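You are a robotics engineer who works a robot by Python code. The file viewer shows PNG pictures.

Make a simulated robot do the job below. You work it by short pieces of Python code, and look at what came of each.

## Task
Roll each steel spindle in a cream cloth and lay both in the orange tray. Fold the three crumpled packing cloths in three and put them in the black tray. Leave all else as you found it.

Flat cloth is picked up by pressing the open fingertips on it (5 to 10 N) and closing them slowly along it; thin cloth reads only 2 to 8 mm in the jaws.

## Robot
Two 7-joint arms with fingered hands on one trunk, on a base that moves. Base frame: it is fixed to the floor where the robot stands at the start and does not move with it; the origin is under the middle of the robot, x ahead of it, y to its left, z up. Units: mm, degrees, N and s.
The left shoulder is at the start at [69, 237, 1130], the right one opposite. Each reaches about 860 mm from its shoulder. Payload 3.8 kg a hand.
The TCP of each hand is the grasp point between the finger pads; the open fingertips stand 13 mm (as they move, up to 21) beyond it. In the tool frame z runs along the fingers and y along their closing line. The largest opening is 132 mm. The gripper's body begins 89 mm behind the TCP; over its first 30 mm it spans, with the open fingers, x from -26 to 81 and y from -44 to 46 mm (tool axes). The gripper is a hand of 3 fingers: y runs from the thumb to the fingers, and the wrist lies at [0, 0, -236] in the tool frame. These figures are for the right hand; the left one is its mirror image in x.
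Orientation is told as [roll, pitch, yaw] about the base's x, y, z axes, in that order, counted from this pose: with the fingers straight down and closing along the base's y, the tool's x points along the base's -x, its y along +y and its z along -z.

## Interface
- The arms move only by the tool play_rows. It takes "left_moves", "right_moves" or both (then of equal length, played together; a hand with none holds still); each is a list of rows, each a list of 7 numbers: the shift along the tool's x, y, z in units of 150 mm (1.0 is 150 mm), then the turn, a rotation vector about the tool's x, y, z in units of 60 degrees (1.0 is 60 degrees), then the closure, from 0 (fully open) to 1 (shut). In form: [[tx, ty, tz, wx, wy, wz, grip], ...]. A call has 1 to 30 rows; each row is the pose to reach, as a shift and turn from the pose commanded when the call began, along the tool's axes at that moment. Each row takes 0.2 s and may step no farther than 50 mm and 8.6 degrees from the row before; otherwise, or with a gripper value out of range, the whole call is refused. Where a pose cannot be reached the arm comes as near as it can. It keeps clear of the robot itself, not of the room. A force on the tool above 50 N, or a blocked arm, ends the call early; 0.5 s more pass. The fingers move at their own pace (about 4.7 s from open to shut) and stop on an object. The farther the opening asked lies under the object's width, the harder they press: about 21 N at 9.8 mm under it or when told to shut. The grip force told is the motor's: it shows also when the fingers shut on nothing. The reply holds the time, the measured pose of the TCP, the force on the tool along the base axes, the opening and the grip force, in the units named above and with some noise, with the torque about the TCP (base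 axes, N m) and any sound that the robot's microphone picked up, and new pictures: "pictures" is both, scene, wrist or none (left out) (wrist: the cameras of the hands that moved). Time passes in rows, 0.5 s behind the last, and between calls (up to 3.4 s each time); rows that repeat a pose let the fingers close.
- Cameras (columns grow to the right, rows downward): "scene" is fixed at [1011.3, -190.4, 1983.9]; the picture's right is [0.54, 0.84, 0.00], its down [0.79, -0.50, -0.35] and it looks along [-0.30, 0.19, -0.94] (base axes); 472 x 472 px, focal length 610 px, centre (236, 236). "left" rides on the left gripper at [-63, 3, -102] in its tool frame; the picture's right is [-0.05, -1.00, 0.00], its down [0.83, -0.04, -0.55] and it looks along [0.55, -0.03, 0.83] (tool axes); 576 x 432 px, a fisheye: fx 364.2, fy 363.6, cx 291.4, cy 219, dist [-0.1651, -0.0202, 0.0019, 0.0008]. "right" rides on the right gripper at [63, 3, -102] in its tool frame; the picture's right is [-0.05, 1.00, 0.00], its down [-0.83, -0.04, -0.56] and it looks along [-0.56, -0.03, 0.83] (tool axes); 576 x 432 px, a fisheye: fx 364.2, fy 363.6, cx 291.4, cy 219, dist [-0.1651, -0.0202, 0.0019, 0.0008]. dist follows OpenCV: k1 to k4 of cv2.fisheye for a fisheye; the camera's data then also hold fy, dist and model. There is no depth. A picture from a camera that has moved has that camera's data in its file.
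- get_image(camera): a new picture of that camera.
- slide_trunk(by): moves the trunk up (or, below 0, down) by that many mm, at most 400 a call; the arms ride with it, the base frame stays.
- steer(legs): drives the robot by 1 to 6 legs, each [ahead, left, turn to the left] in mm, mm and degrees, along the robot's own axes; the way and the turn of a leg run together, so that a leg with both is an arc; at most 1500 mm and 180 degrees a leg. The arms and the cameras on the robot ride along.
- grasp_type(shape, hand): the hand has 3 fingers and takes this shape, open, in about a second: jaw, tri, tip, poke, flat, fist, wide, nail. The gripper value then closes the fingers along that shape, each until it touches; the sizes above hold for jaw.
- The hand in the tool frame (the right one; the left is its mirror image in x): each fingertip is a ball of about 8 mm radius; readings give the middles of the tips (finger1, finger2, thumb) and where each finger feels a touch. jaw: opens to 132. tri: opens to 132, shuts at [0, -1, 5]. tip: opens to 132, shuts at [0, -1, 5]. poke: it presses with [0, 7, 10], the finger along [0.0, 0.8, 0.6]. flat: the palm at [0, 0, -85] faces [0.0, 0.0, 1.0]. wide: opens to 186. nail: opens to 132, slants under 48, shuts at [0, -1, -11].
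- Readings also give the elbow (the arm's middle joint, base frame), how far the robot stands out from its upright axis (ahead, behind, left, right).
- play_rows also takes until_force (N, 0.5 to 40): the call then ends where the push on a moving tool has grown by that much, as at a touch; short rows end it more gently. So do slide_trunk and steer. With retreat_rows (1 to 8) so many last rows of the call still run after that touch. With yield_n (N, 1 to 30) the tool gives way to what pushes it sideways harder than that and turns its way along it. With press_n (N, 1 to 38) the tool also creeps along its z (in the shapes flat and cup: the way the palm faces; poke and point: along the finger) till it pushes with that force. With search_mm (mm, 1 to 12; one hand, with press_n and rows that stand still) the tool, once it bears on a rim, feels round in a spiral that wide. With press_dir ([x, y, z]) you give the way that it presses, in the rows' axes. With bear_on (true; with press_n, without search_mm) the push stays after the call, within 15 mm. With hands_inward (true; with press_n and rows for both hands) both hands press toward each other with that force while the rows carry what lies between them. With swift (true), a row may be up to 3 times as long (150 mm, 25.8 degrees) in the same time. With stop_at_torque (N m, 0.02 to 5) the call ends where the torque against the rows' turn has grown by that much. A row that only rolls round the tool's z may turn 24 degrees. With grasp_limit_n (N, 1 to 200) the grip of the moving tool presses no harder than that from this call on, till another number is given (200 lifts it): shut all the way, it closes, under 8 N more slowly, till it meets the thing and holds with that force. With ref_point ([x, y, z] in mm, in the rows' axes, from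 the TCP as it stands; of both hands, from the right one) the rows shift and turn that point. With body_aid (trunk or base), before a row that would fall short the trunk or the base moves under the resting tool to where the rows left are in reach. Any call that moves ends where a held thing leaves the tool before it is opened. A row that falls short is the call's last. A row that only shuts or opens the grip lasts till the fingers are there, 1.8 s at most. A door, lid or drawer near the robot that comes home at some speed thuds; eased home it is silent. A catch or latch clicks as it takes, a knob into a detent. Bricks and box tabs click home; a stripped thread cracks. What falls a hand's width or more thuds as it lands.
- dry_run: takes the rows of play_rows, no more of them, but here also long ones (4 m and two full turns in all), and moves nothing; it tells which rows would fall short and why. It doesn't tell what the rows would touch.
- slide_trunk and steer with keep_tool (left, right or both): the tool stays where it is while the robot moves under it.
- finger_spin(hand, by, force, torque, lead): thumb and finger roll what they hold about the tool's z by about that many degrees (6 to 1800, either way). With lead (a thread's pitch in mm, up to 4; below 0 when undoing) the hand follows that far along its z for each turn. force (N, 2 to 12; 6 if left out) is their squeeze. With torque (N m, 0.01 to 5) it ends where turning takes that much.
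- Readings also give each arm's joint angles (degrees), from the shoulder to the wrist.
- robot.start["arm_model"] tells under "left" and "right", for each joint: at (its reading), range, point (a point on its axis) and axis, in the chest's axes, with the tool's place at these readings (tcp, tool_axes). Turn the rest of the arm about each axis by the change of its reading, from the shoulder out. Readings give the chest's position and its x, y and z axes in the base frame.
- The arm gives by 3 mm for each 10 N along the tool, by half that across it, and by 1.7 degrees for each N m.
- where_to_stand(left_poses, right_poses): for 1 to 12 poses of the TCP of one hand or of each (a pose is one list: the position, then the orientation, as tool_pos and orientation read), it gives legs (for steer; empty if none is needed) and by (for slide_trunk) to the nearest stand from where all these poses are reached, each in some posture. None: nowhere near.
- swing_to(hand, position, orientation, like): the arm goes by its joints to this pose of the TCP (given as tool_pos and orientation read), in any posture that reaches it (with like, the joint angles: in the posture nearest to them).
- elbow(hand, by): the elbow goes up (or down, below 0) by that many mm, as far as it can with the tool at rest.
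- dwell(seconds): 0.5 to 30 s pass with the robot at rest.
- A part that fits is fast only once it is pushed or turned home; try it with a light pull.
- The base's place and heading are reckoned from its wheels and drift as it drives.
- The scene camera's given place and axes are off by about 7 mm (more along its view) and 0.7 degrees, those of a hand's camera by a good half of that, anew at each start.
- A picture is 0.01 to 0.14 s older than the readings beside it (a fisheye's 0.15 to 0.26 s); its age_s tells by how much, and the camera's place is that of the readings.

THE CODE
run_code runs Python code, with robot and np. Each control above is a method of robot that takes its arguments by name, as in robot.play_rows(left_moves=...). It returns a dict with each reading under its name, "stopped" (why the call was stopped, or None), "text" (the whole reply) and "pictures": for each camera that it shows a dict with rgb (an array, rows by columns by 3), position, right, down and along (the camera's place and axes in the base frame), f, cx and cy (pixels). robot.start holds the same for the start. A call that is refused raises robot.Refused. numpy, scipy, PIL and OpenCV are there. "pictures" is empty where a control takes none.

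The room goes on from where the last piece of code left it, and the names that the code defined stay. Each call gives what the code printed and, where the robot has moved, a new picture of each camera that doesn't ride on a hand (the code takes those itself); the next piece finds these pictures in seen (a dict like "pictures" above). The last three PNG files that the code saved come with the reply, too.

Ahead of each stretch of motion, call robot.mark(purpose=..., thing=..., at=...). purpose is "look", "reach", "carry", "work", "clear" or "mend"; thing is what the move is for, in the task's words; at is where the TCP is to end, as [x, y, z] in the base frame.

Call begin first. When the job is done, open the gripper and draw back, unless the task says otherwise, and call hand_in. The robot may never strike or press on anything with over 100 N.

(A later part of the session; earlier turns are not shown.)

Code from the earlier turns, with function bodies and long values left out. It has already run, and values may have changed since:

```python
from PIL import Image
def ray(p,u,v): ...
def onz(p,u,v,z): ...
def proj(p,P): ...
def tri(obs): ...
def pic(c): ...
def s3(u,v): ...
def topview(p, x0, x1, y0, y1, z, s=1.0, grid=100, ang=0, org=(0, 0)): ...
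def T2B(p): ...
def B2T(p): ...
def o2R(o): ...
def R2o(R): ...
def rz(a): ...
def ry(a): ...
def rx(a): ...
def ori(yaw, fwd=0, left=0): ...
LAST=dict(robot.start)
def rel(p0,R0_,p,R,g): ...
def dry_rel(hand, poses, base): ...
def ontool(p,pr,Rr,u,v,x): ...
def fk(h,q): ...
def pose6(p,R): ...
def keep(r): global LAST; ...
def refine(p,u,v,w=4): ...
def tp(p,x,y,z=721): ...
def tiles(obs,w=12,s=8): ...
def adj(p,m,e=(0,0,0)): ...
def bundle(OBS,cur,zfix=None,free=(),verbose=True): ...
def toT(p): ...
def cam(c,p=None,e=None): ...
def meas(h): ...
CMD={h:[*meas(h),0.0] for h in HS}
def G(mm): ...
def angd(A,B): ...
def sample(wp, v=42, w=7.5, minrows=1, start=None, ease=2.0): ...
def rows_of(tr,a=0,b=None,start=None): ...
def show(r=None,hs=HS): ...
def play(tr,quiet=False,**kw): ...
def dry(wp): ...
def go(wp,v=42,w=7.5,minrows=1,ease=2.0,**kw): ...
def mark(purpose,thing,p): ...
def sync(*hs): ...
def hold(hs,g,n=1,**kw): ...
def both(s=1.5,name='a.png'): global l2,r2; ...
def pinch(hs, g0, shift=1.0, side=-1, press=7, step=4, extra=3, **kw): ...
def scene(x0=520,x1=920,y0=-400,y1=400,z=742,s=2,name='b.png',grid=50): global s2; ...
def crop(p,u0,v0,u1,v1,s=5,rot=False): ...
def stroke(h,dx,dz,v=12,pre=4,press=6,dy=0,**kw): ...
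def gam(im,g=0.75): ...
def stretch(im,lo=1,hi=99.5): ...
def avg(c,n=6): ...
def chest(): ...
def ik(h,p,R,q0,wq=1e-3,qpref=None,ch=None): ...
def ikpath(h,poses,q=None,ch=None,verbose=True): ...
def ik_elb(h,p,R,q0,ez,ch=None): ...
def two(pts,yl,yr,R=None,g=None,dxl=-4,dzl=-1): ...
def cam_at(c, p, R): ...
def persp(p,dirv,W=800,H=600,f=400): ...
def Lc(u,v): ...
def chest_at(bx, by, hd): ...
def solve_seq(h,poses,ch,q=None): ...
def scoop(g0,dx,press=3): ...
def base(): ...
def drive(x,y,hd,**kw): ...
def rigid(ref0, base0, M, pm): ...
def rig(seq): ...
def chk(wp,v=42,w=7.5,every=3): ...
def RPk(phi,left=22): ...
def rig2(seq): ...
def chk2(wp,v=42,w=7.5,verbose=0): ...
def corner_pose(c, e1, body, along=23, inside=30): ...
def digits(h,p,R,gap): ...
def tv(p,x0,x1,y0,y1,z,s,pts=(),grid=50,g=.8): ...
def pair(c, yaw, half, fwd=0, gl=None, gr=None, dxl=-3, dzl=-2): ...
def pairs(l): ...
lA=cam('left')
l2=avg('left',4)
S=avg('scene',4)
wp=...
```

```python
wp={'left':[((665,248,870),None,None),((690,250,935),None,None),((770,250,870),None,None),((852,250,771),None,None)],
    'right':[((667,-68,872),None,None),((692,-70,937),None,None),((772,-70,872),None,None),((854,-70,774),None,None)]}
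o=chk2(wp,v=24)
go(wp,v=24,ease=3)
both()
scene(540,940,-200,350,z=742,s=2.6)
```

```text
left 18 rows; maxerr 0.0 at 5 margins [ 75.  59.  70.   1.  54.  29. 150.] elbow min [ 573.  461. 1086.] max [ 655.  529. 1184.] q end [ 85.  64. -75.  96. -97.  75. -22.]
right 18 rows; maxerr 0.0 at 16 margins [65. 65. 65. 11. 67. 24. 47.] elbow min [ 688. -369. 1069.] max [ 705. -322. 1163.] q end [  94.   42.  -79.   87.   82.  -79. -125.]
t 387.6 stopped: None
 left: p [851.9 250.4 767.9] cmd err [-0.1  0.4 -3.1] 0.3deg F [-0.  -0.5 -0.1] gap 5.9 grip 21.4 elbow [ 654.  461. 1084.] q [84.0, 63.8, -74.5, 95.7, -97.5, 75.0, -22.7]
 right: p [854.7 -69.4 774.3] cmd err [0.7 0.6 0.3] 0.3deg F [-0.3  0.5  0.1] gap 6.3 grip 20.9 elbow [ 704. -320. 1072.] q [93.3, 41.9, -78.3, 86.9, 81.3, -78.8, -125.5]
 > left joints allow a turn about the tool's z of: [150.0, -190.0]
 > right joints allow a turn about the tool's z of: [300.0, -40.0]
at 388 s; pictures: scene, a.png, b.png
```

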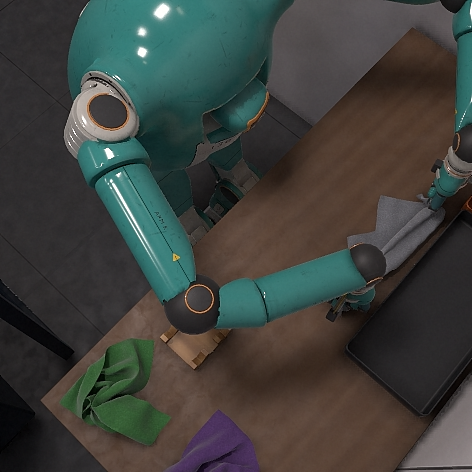

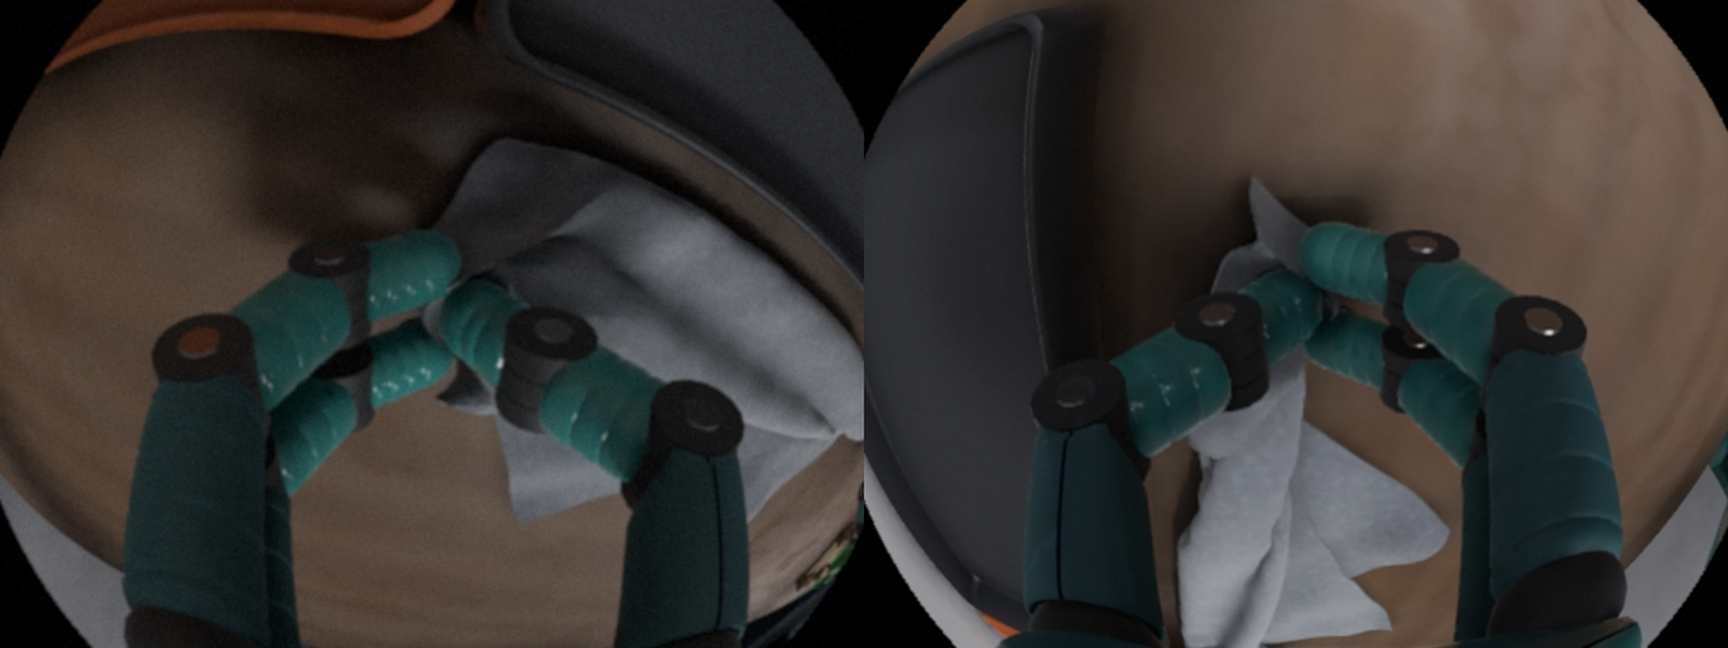

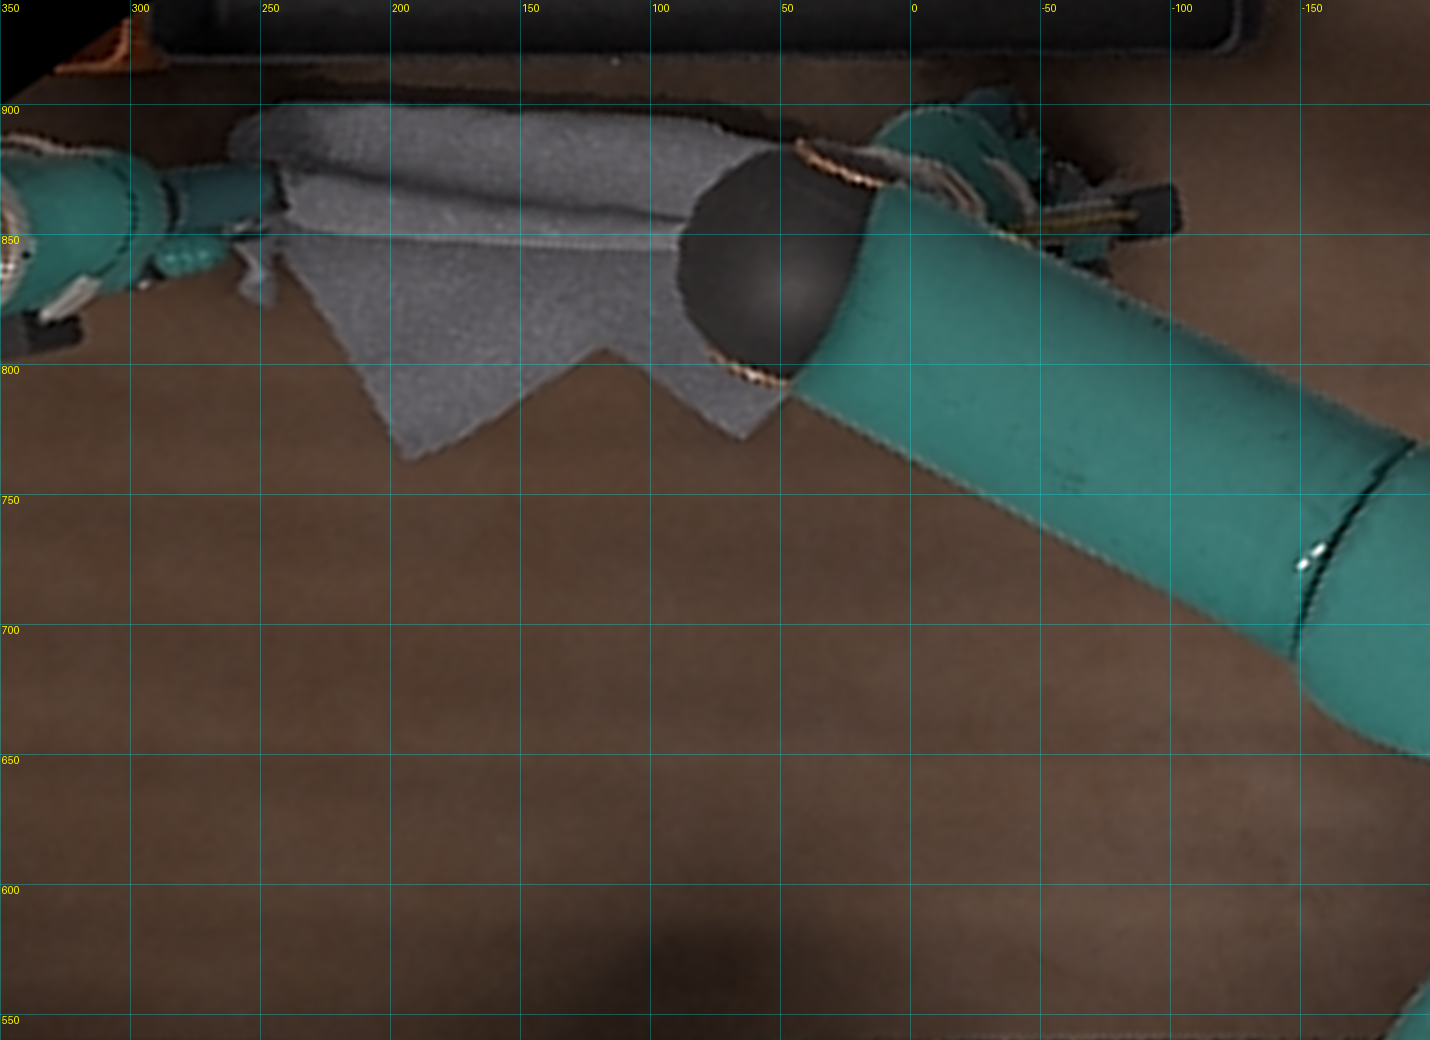

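```python
mark('reach','gray packing cloth (neighbouring corner)',(808,64,753))
hold('left',G(40),5,quiet=True)
wp={'left':[((850,252,805),None,None),((825,170,828),ori(70),G(36)),((802,68,803),ori(135),None)]}
o=chk2(wp,v=35,w=8)
go(wp,v=[18,38,38],w=8)
l2=avg('left',6);r2=avg('right',4)
stretch(Image.fromarray(l2['rgb']).resize((1152,864),Image.LANCZOS),.5,99.7).save('a.png')
ims=[np.array(tv(p,740,900,-20,140,742,5,digits('left',[806,64,752],CMD['left'][1],35),g=.7)) for p in (l2,r2)]
Image.fromarray(np.hstack(ims)).save('b.png')
```

```text
left 17 rows; maxerr 0.0 at 5 margins [79. 65. 73. 40. 62. 28. 49.] elbow min [ 651.  352. 1062.] max [ 710.  468. 1107.] q end [  90.   42.  -71.  100. -102.   87.  123.]
t 393.4 stopped: None
 left: p [801.8  68.6 801.1] cmd err [-0.2  0.6 -1.9] 0.1deg F [-0.  -0.4  0. ] gap 37.1 grip 0.0 elbow [ 711.  352. 1063.] q [90.8, 42.5, -72.1, 100.2, -101.8, 86.1, 122.8]
 > left joints allow a turn about the tool's z of: [290.0, -50.0]
at 393 s; pictures: scene, a.png, b.png
```

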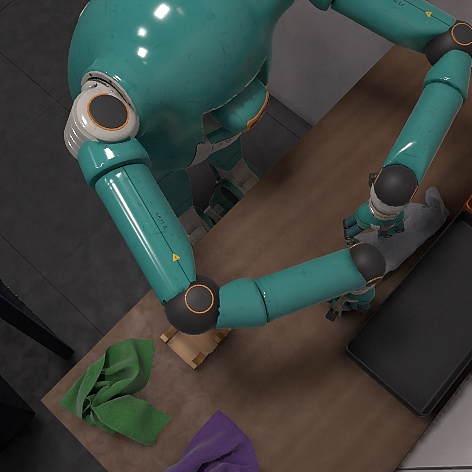

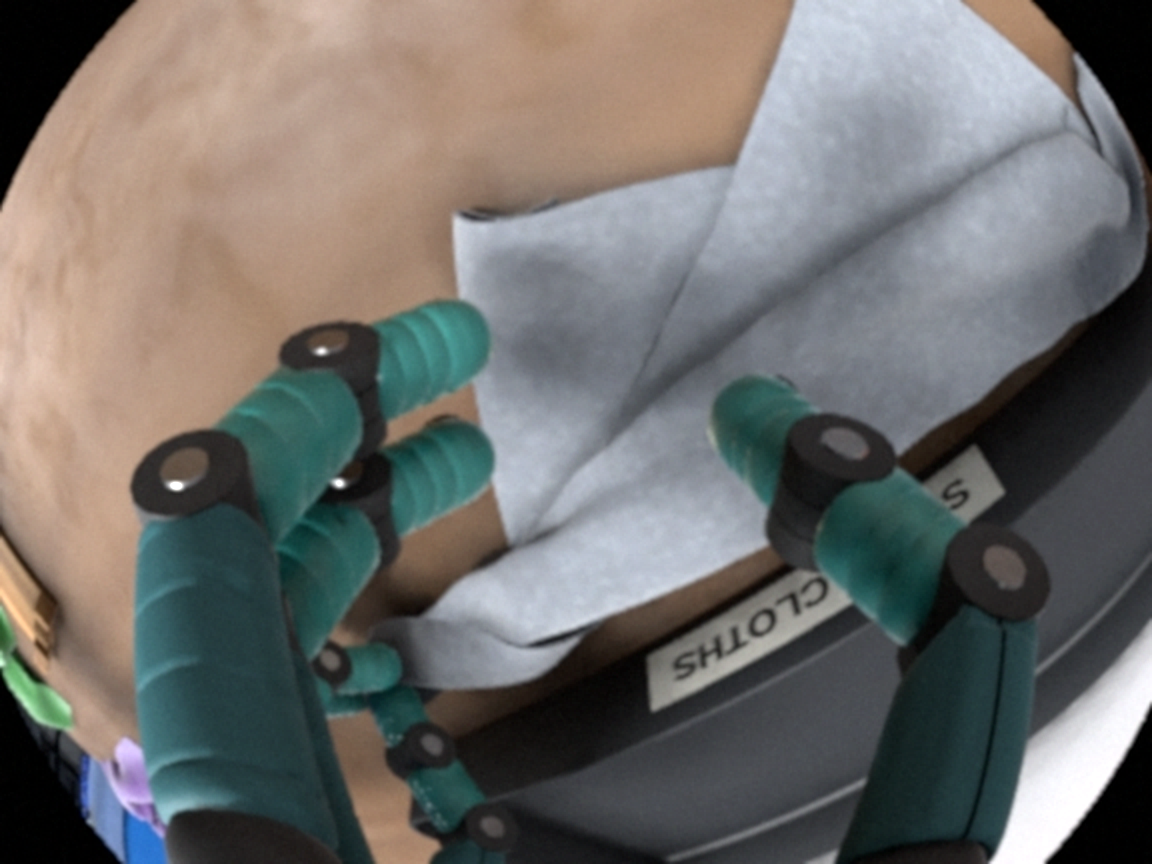

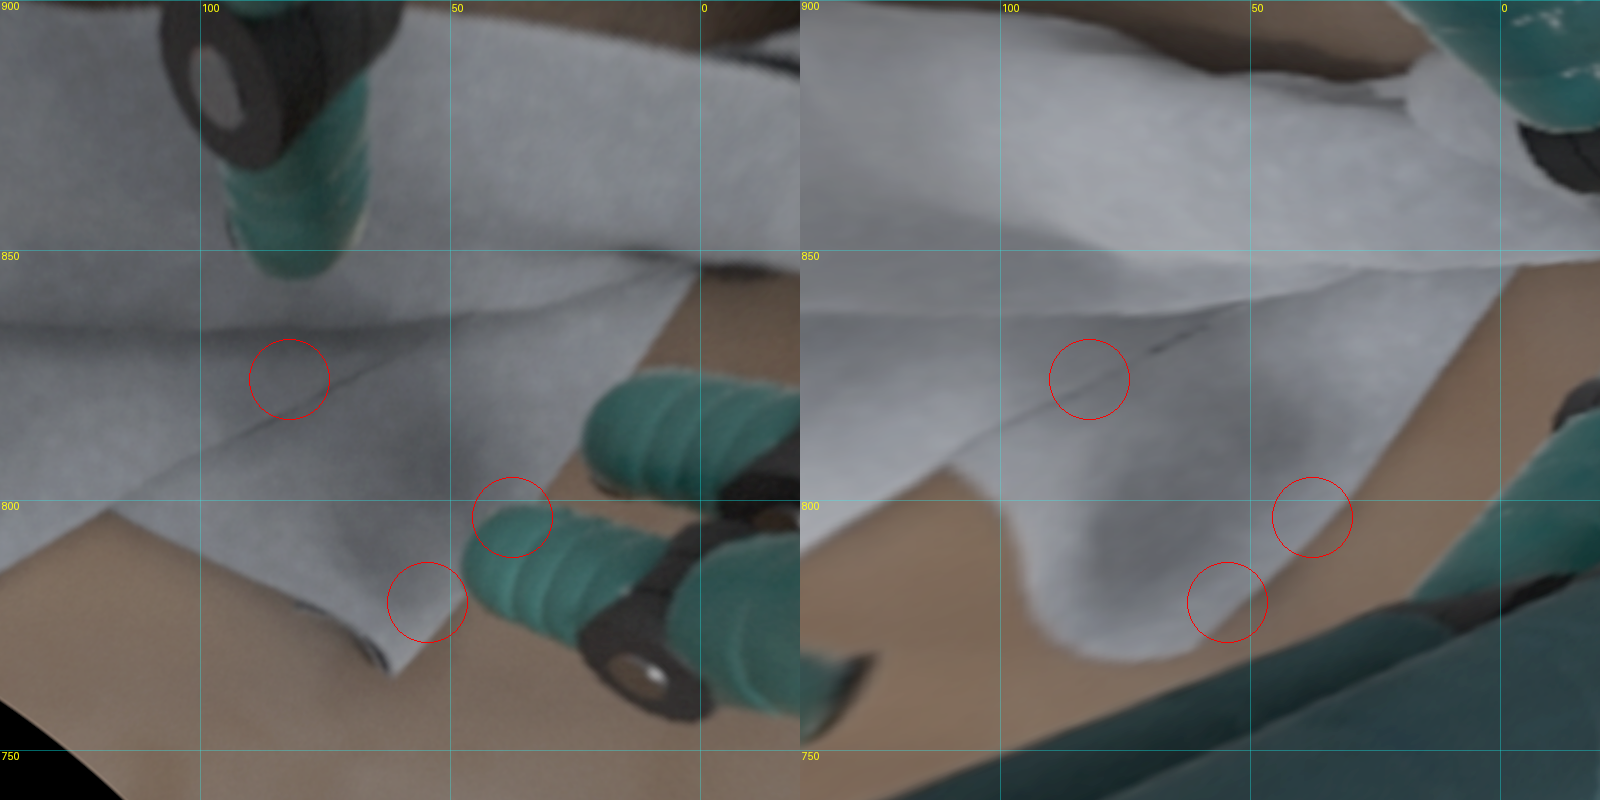

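```python
go({'left':[((805,62,770),ori(137),G(35)),((805,62,755),None,None)]},v=[16,8],quiet=True)
hold('left',None,3,press_n=7,quiet=True)
lA=cam('left');print(LAST['left_fingertips'],meas('left')[0].round(1),LAST['left_contact_force'])
pinch(['left'],35,shift=1.0,side=-1,press=7)
print(LAST['left_fingertips'])
l2=avg('left',4)
gam(Image.fromarray(np.hstack([lA['rgb'][60:340,130:450],l2['rgb'][60:340,130:450]])).resize((1728,756),Image.LANCZOS),.7).save('a.png')
```

```text
[[-11.8, 24.3, 5.4], [12.7, 24.7, 5.0], [-0.3, -26.8, 4.5]] [805.2  61.9 752.5] [-0.4, 0.4, 6.6]
t 398.7 stopped: None
 left: p [817.2  74.  750.3] cmd err [ 0.  -0.6 -2.2] 0.2deg F [-0.7 -2.2  6.2] gap 7.0 grip 20.6 elbow [ 706.  348. 1037.] q [86.9, 40.2, -74.2, 93.6, -105.8, 81.6, 120.0]
 > left joints allow a turn about the tool's z of: [290.0, -70.0]
[[-12.6, 6.5, 2.8], [11.9, 7.2, 2.8], [0.0, -5.1, 0.6]]
at 399 s; pictures: scene, a.png
```

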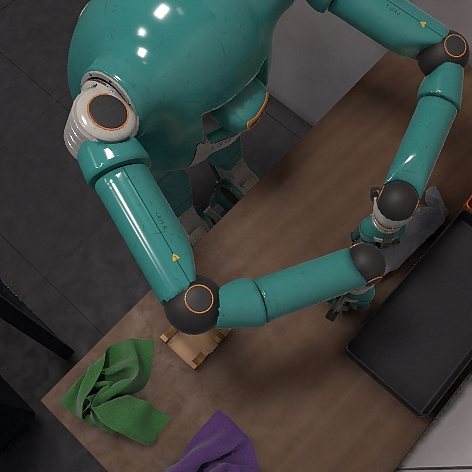

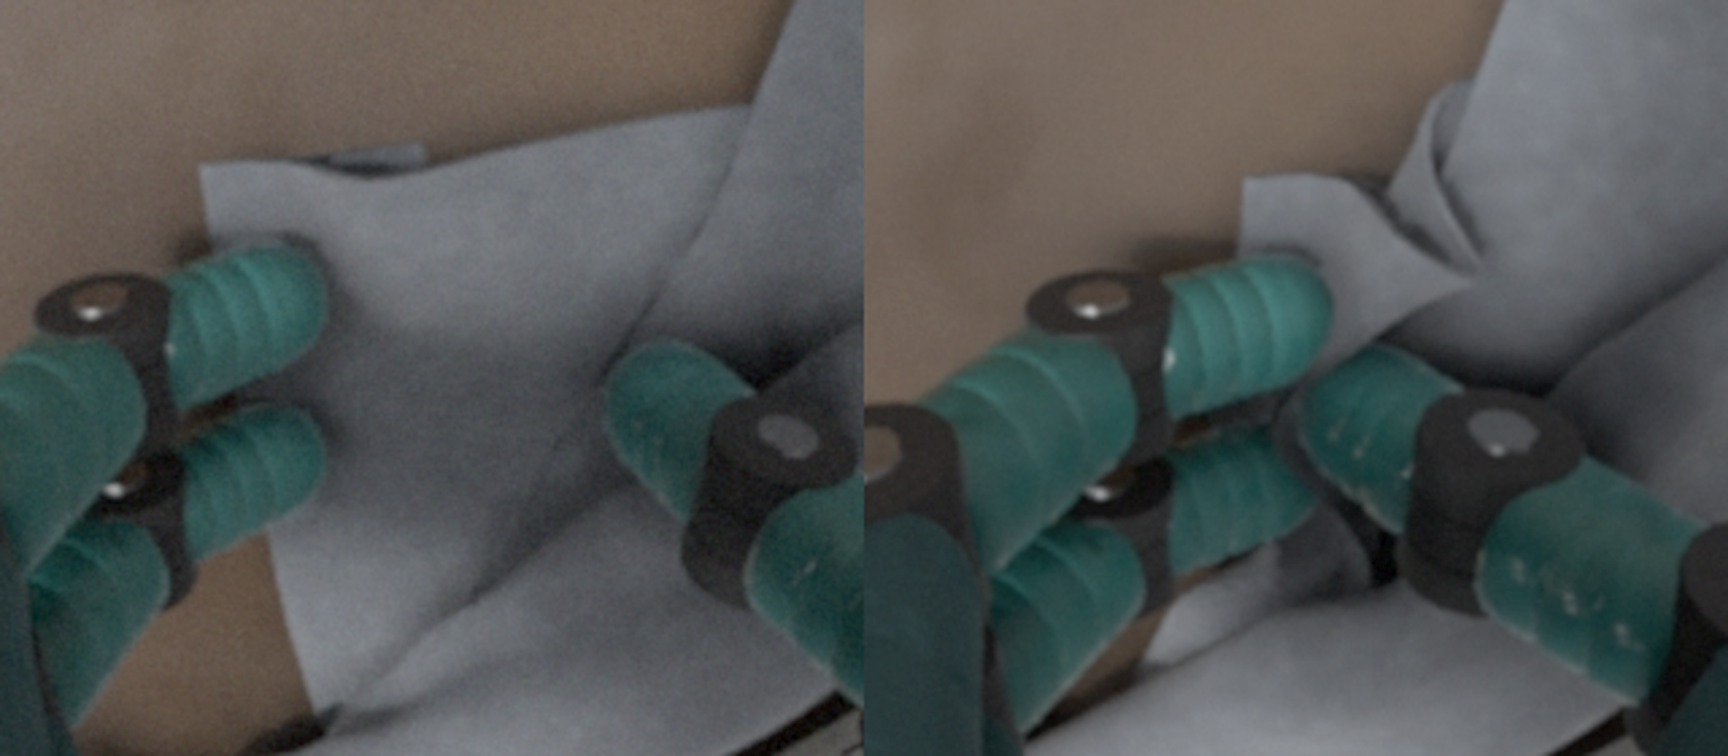

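```python
mark('work','gray packing cloth (spread it)',(730,-24,1110))
wp={'left':[((815,76,815),None,None),((775,118,960),ori(112,6),None),((727,150,1108),ori(90,16),None)],
    'right':[((850,-68,830),None,None),((790,-40,962),ori(95,6),None),((730,-14,1110),ori(90,16),None)]}
o=chk2(wp,v=25)
go(wp,v=[16,28,28],ease=3,quiet=True)
go(pairs([((730,68,1110),90,102,16)]),v=2.5,ease=0,until_force=1.4)
print('spacing',np.linalg.norm(meas('left')[0]-meas('right')[0]).round(1))
l2=avg('left',4);r2=avg('right',4)
gam(Image.fromarray(np.hstack([l2['rgb'][0:432,130:400],r2['rgb'][0:432,190:460]])).resize((1350,1080),Image.LANCZOS),.6).save('a.png')
S=avg('scene',4)
stretch(Image.fromarray(S['rgb'][40:280,260:460]).resize((1000,1200),Image.LANCZOS),.5,99.7).save('b.png')
```

```text
left 17 rows; maxerr 0.0 at 8 margins [54. 64. 73. 18. 59.  8. 50.] elbow min [ 660.  349. 1043.] max [ 711.  432. 1235.] q end [116.  66. -49. 126. -74. 107.  90.]
right 17 rows; maxerr 0.0 at 5 margins [43. 65. 69. 29. 61. 12. 47.] elbow min [ 685. -335. 1077.] max [ 706. -304. 1269.] q end [ 127.   48.  -61.  114.  103. -103.  -84.]
t 404.3 stopped: stopped in row 6 (right hand): the force on the tool changed by as much as was asked; the commanded pose now lies on the row's line, as far along as the tool got
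 left: p [ 726.4  160.3 1104.9] cmd err [0. 0. 0.] 0.0deg F [-0.1 -1.  -0.2] gap 4.5 grip 21.4 elbow [ 640.  447. 1253.] q [121.1, 71.3, -56.1, 126.9, -72.0, 102.1, 87.3]
 right: p [ 730.   -23.5 1110.8] cmd err [0. 0. 0.] 0.0deg F [-0.3  0.9 -0.3] gap 6.3 grip 20.7 elbow [ 675. -318. 1281.] q [130.1, 51.8, -63.9, 115.5, 105.5, -99.4, -85.8]
 > left joints allow a turn about the tool's z of: [260.0, -90.0]
 > right joints allow a turn about the tool's z of: [270.0, -90.0]
 > stopped in row 6 (right hand): the force on the tool changed by as much as was asked; the commanded pose now lies on the row's line, as far along as the tool got
spacing 184.0
at 405 s; pictures: scene, a.png, b.png
```

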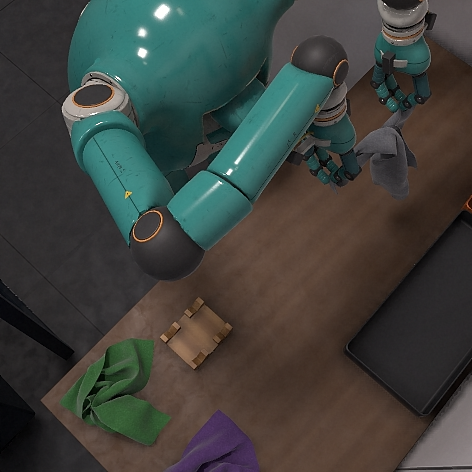

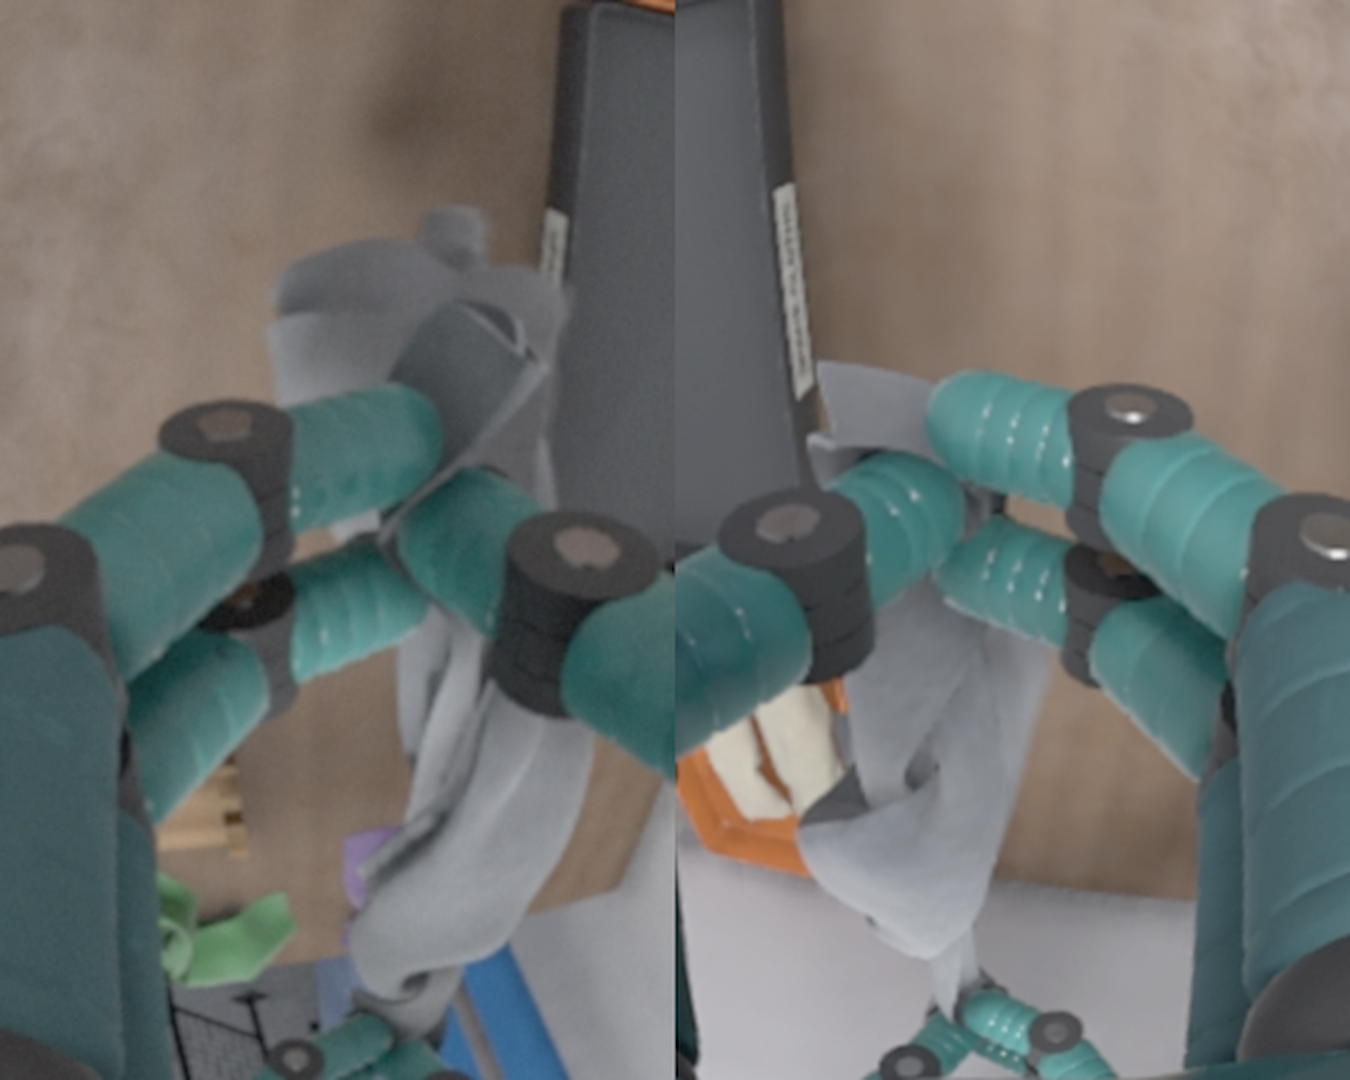

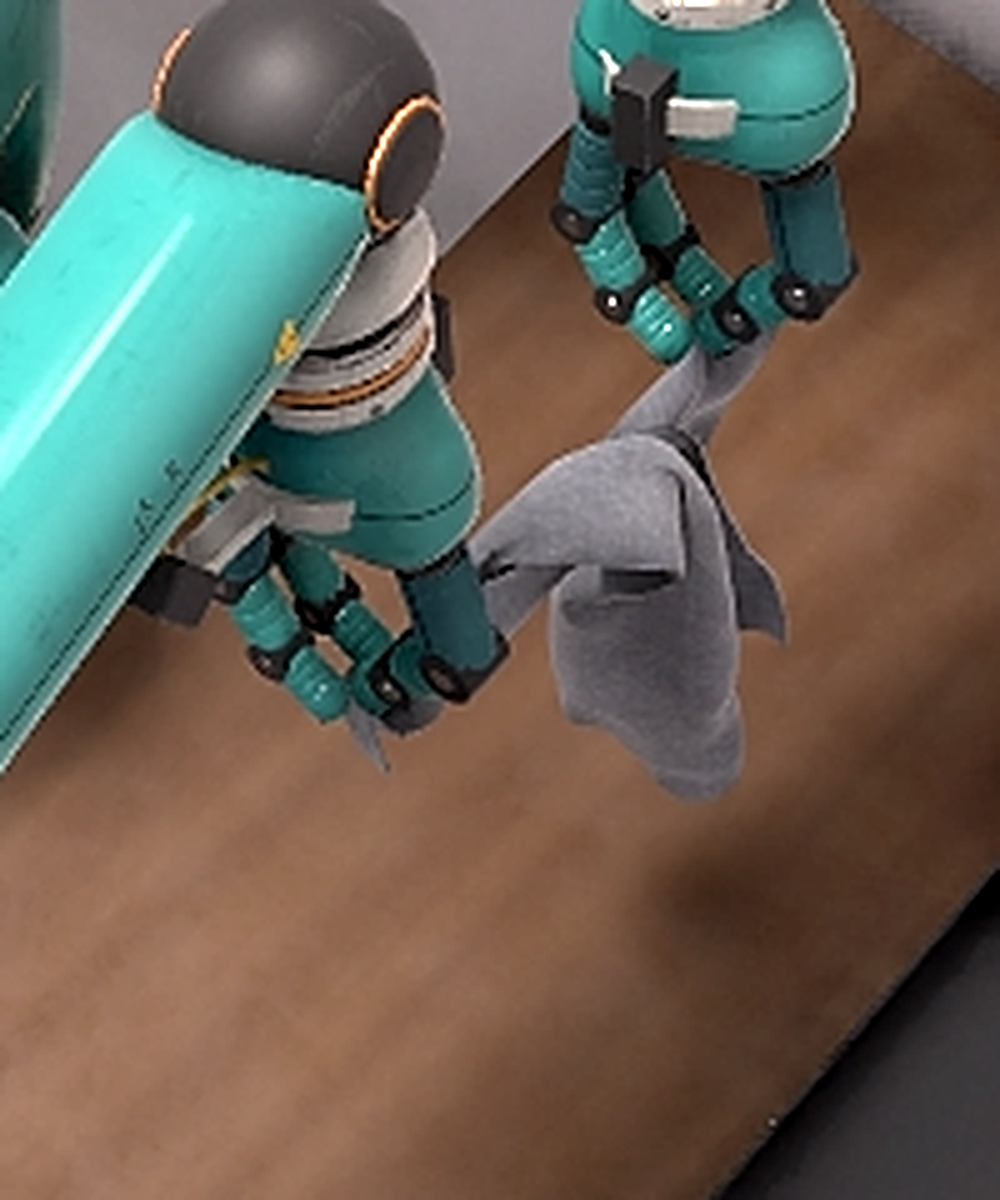

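```python
mark('mend','gray packing cloth (unwind the twist)',(745,0,1105))
RU=ori(90,16,35)
wp={'right':[((745,-5,1105),RU,None)],'left':[((738,140,1100),ori(90,16,-12),None)]}
o=chk2(wp,v=15,w=6)
go(wp,v=15,w=6)
def roll(h,deg,step=14,**kw):
    p,R,g=CMD[h];k=int(np.ceil(abs(deg)/150));r=None
    for j in range(k):
        p,R,g=CMD[h];d=deg/k;n=int(np.ceil(abs(d)/step))
        r=play({h:[(p,R@rz(d*(i+1)/n),g) for i in range(n)]},**kw)
        if r['stopped']: break
    return r
roll('right',130)
l2=avg('left',3);r2=avg('right',3)
gam(Image.fromarray(np.hstack([l2['rgb'],r2['rgb']])).resize((1728,648),Image.LANCZOS),.6).save('a.png')
S=avg('scene',4)
stretch(Image.fromarray(S['rgb'][40:280,260:460]).resize((1000,1200),Image.LANCZOS),.5,99.7).save('b.png')
```

```text
right 7 rows; maxerr 0.0 at 5 margins [41. 76. 84. 17. 59. 18. 86.] elbow min [ 643. -421. 1210.] max [ 674. -327. 1276.] q end [110.  69. -52. 127. 100. -69. -86.]
left 7 rows; maxerr 0.0 at 5 margins [49. 71. 91. 17. 91. 14. 85.] elbow min [ 628.  449. 1235.] max [ 639.  470. 1252.] q end [115.  76. -53. 127. -73.  91.  86.]
t 407.2 stopped: None
 right: p [ 745.4   -5.1 1104.8] cmd err [ 0.4 -0.1 -0.2] 0.2deg F [-1.   0.2  0.4] gap 6.3 grip 21.3 elbow [ 643. -421. 1209.] q [109.6, 68.4, -51.5, 127.4, 99.5, -68.7, -85.7]
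 left: p [ 738.2  139.8 1100. ] cmd err [ 0.2 -0.2  0. ] 0.2deg F [-0.1 -0.5 -0.2] gap 4.2 grip 20.6 elbow [ 628.  470. 1234.] q [114.6, 75.4, -52.2, 127.5, -73.2, 90.9, 85.8]
 > left joints allow a turn about the tool's z of: [260.0, -90.0]
 > right joints allow a turn about the tool's z of: [260.0, -80.0]
t 409.7 stopped: None
 right: p [ 745.9   -4.9 1104.8] cmd err [ 0.9  0.1 -0.2] 0.2deg F [-0.9  0.   0.6] gap 5.9 grip 21.1 elbow [ 632. -423. 1233.] q [116.3, 71.1, -59.8, 127.4, 102.0, -63.7, 43.4]
 > right joints allow a turn about the tool's z of: [130.0, -210.0]
at 410 s; pictures: scene, a.png, b.png
```

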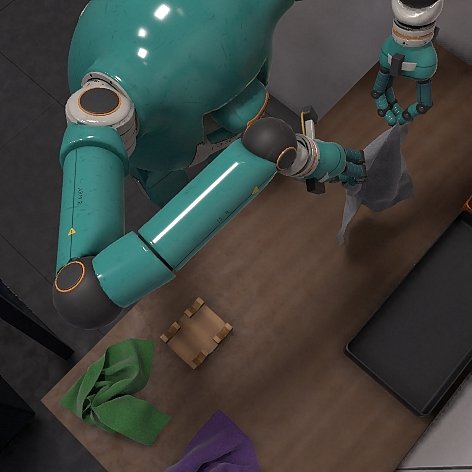

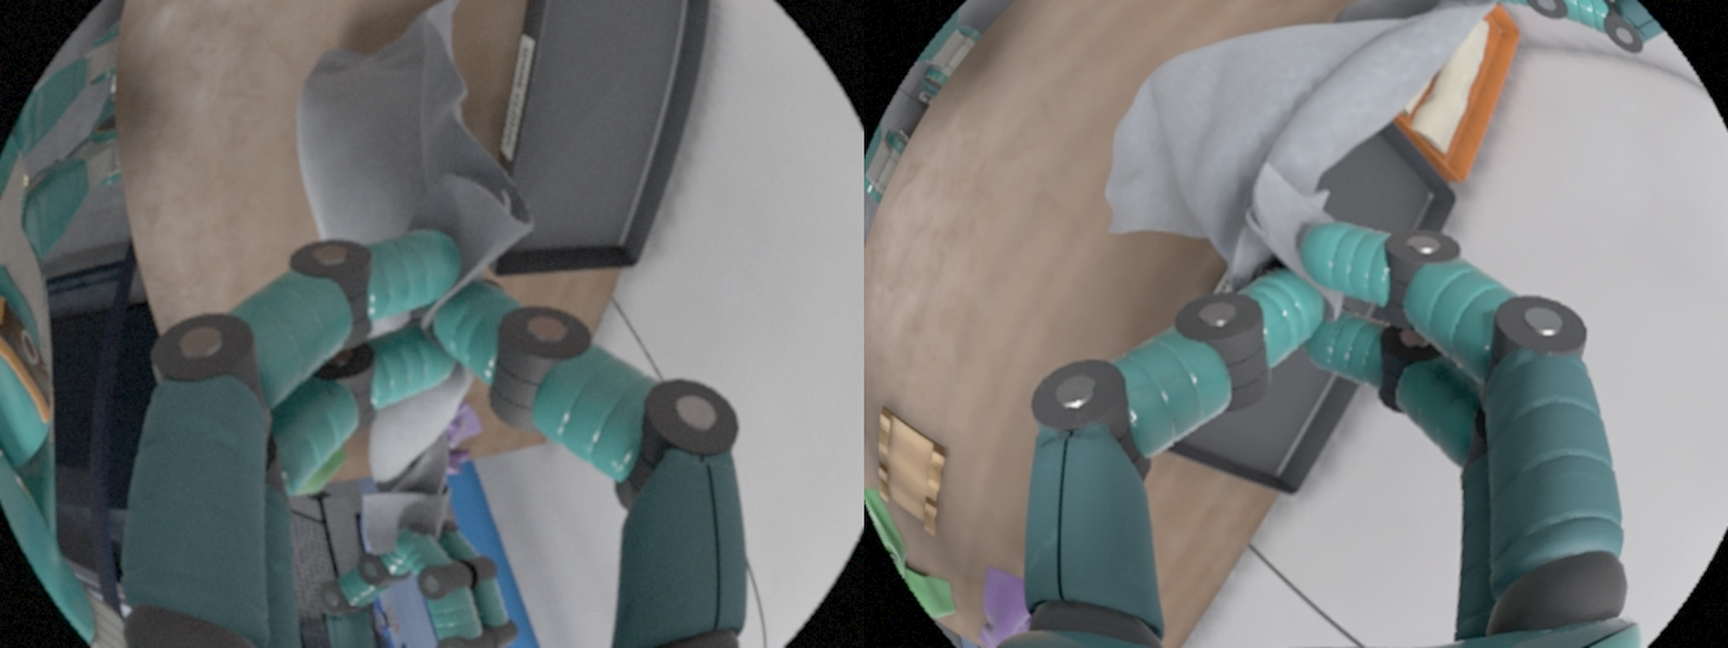

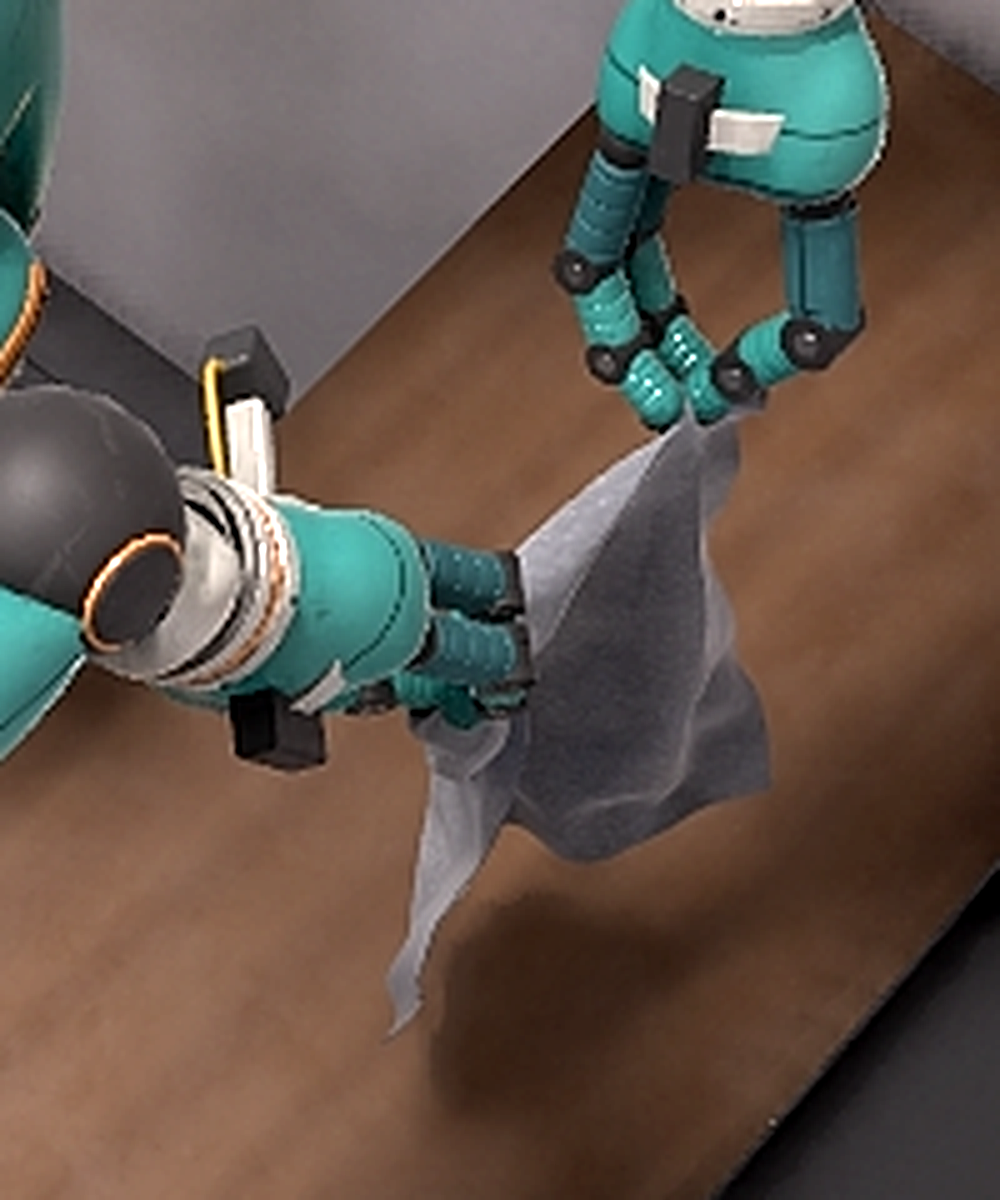

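```python
l2=avg('left',8);r2=avg('right',8)
stretch(Image.fromarray(r2['rgb'][0:260,140:440]).resize((1350,1170),Image.LANCZOS),.5,99.7).save('a.png')
stretch(Image.fromarray(l2['rgb'][220:432,190:380]).resize((1045,1166),Image.LANCZOS),.5,99.7).save('b.png')
```

```text
at 414 s; pictures: a.png, b.png
```

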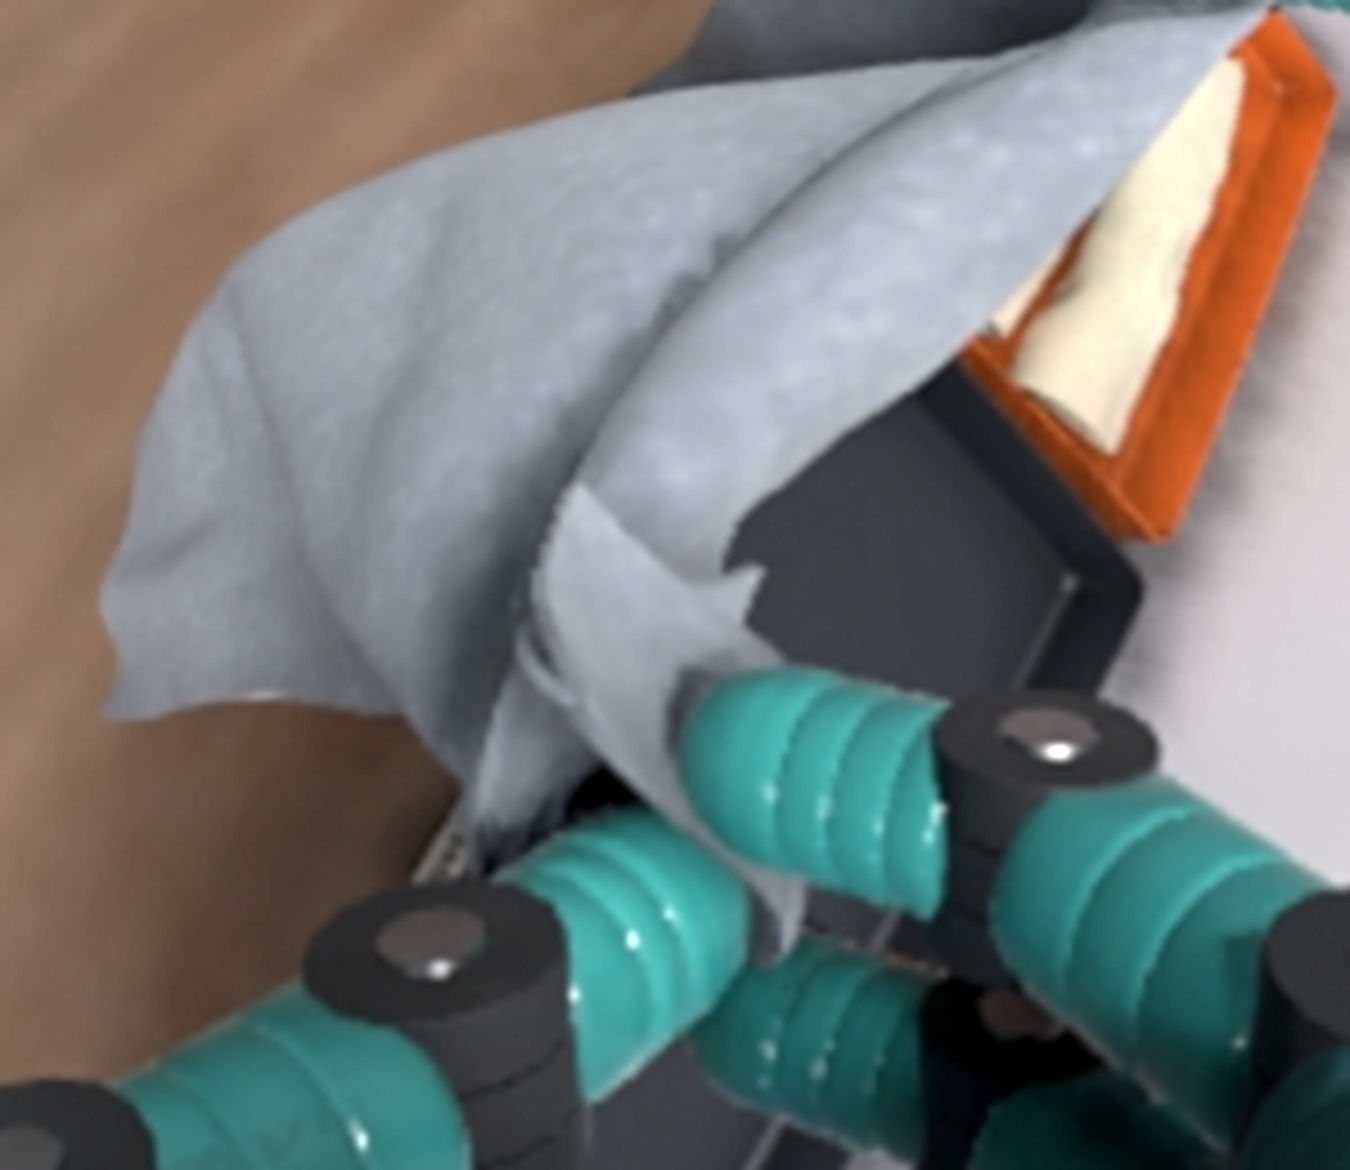

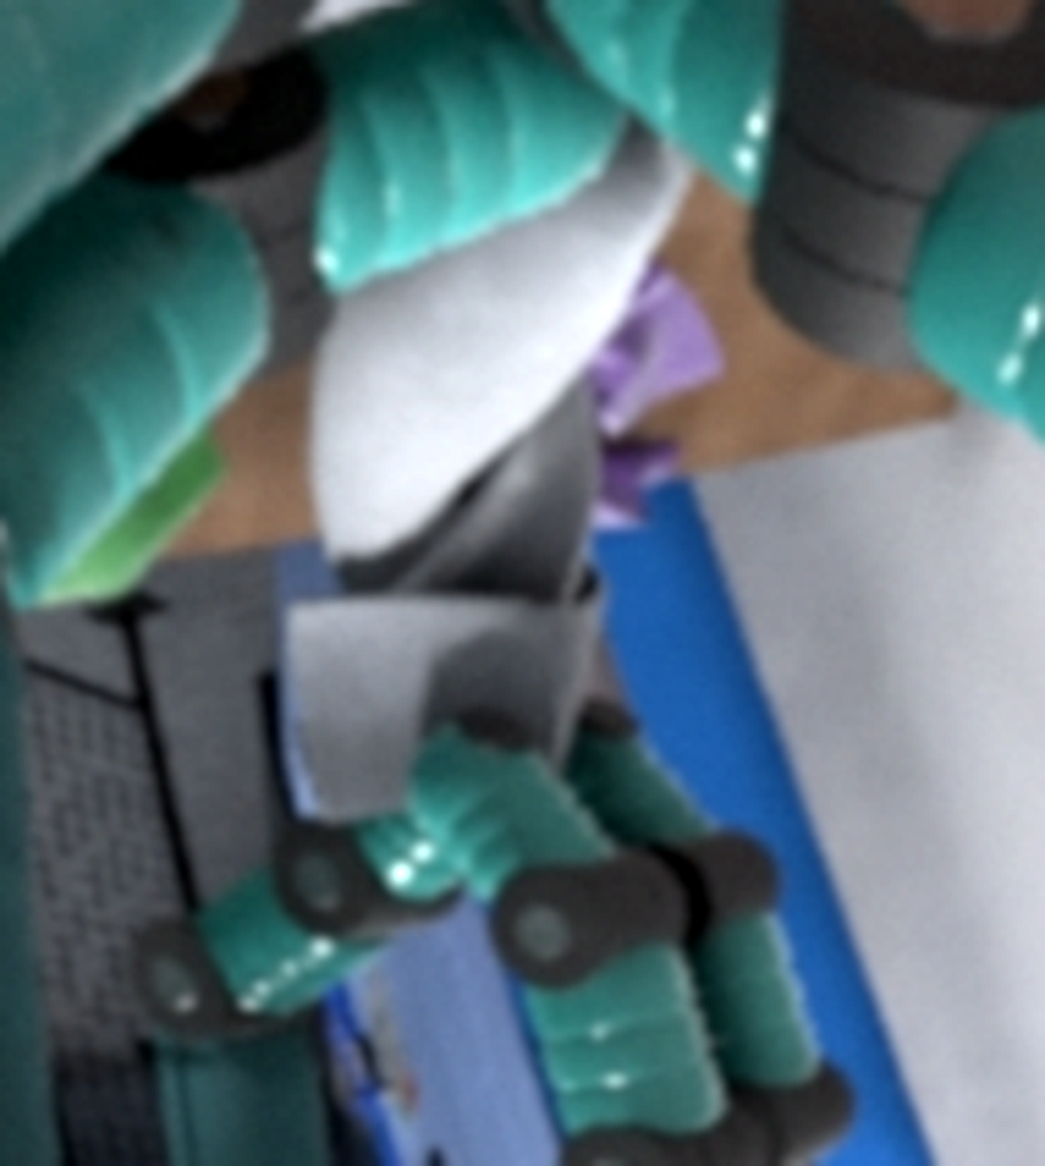

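```python
roll('right',122)
l2=avg('left',6);r2=avg('right',6)
gam(Image.fromarray(np.hstack([l2['rgb'],r2['rgb']])).resize((1728,648),Image.LANCZOS),.6).save('a.png')
S=avg('scene',4)
a=np.array(stretch(Image.fromarray(S['rgb'][80:280,280:440]).resize((880,1100),Image.LANCZOS),.5,99.7))
b=np.array(stretch(Image.fromarray(l2['rgb'][232:432,200:360]).resize((880,1100),Image.LANCZOS),.5,99.7))
Image.fromarray(np.hstack([a,b])).save('b.png')
```

```text
t 416.0 stopped: None
 right: p [ 745.9   -5.  1103.9] cmd err [ 0.9  0.  -1.1] 0.3deg F [-0.9 -0.1  0.6] gap 5.9 grip 20.7 elbow [ 622. -425. 1254.] q [122.0, 72.9, -67.5, 127.7, 103.7, -59.3, 164.4]
 > right joints allow a turn about the tool's z of: [10.0, -340.0]
at 417 s; pictures: scene, a.png, b.png
```

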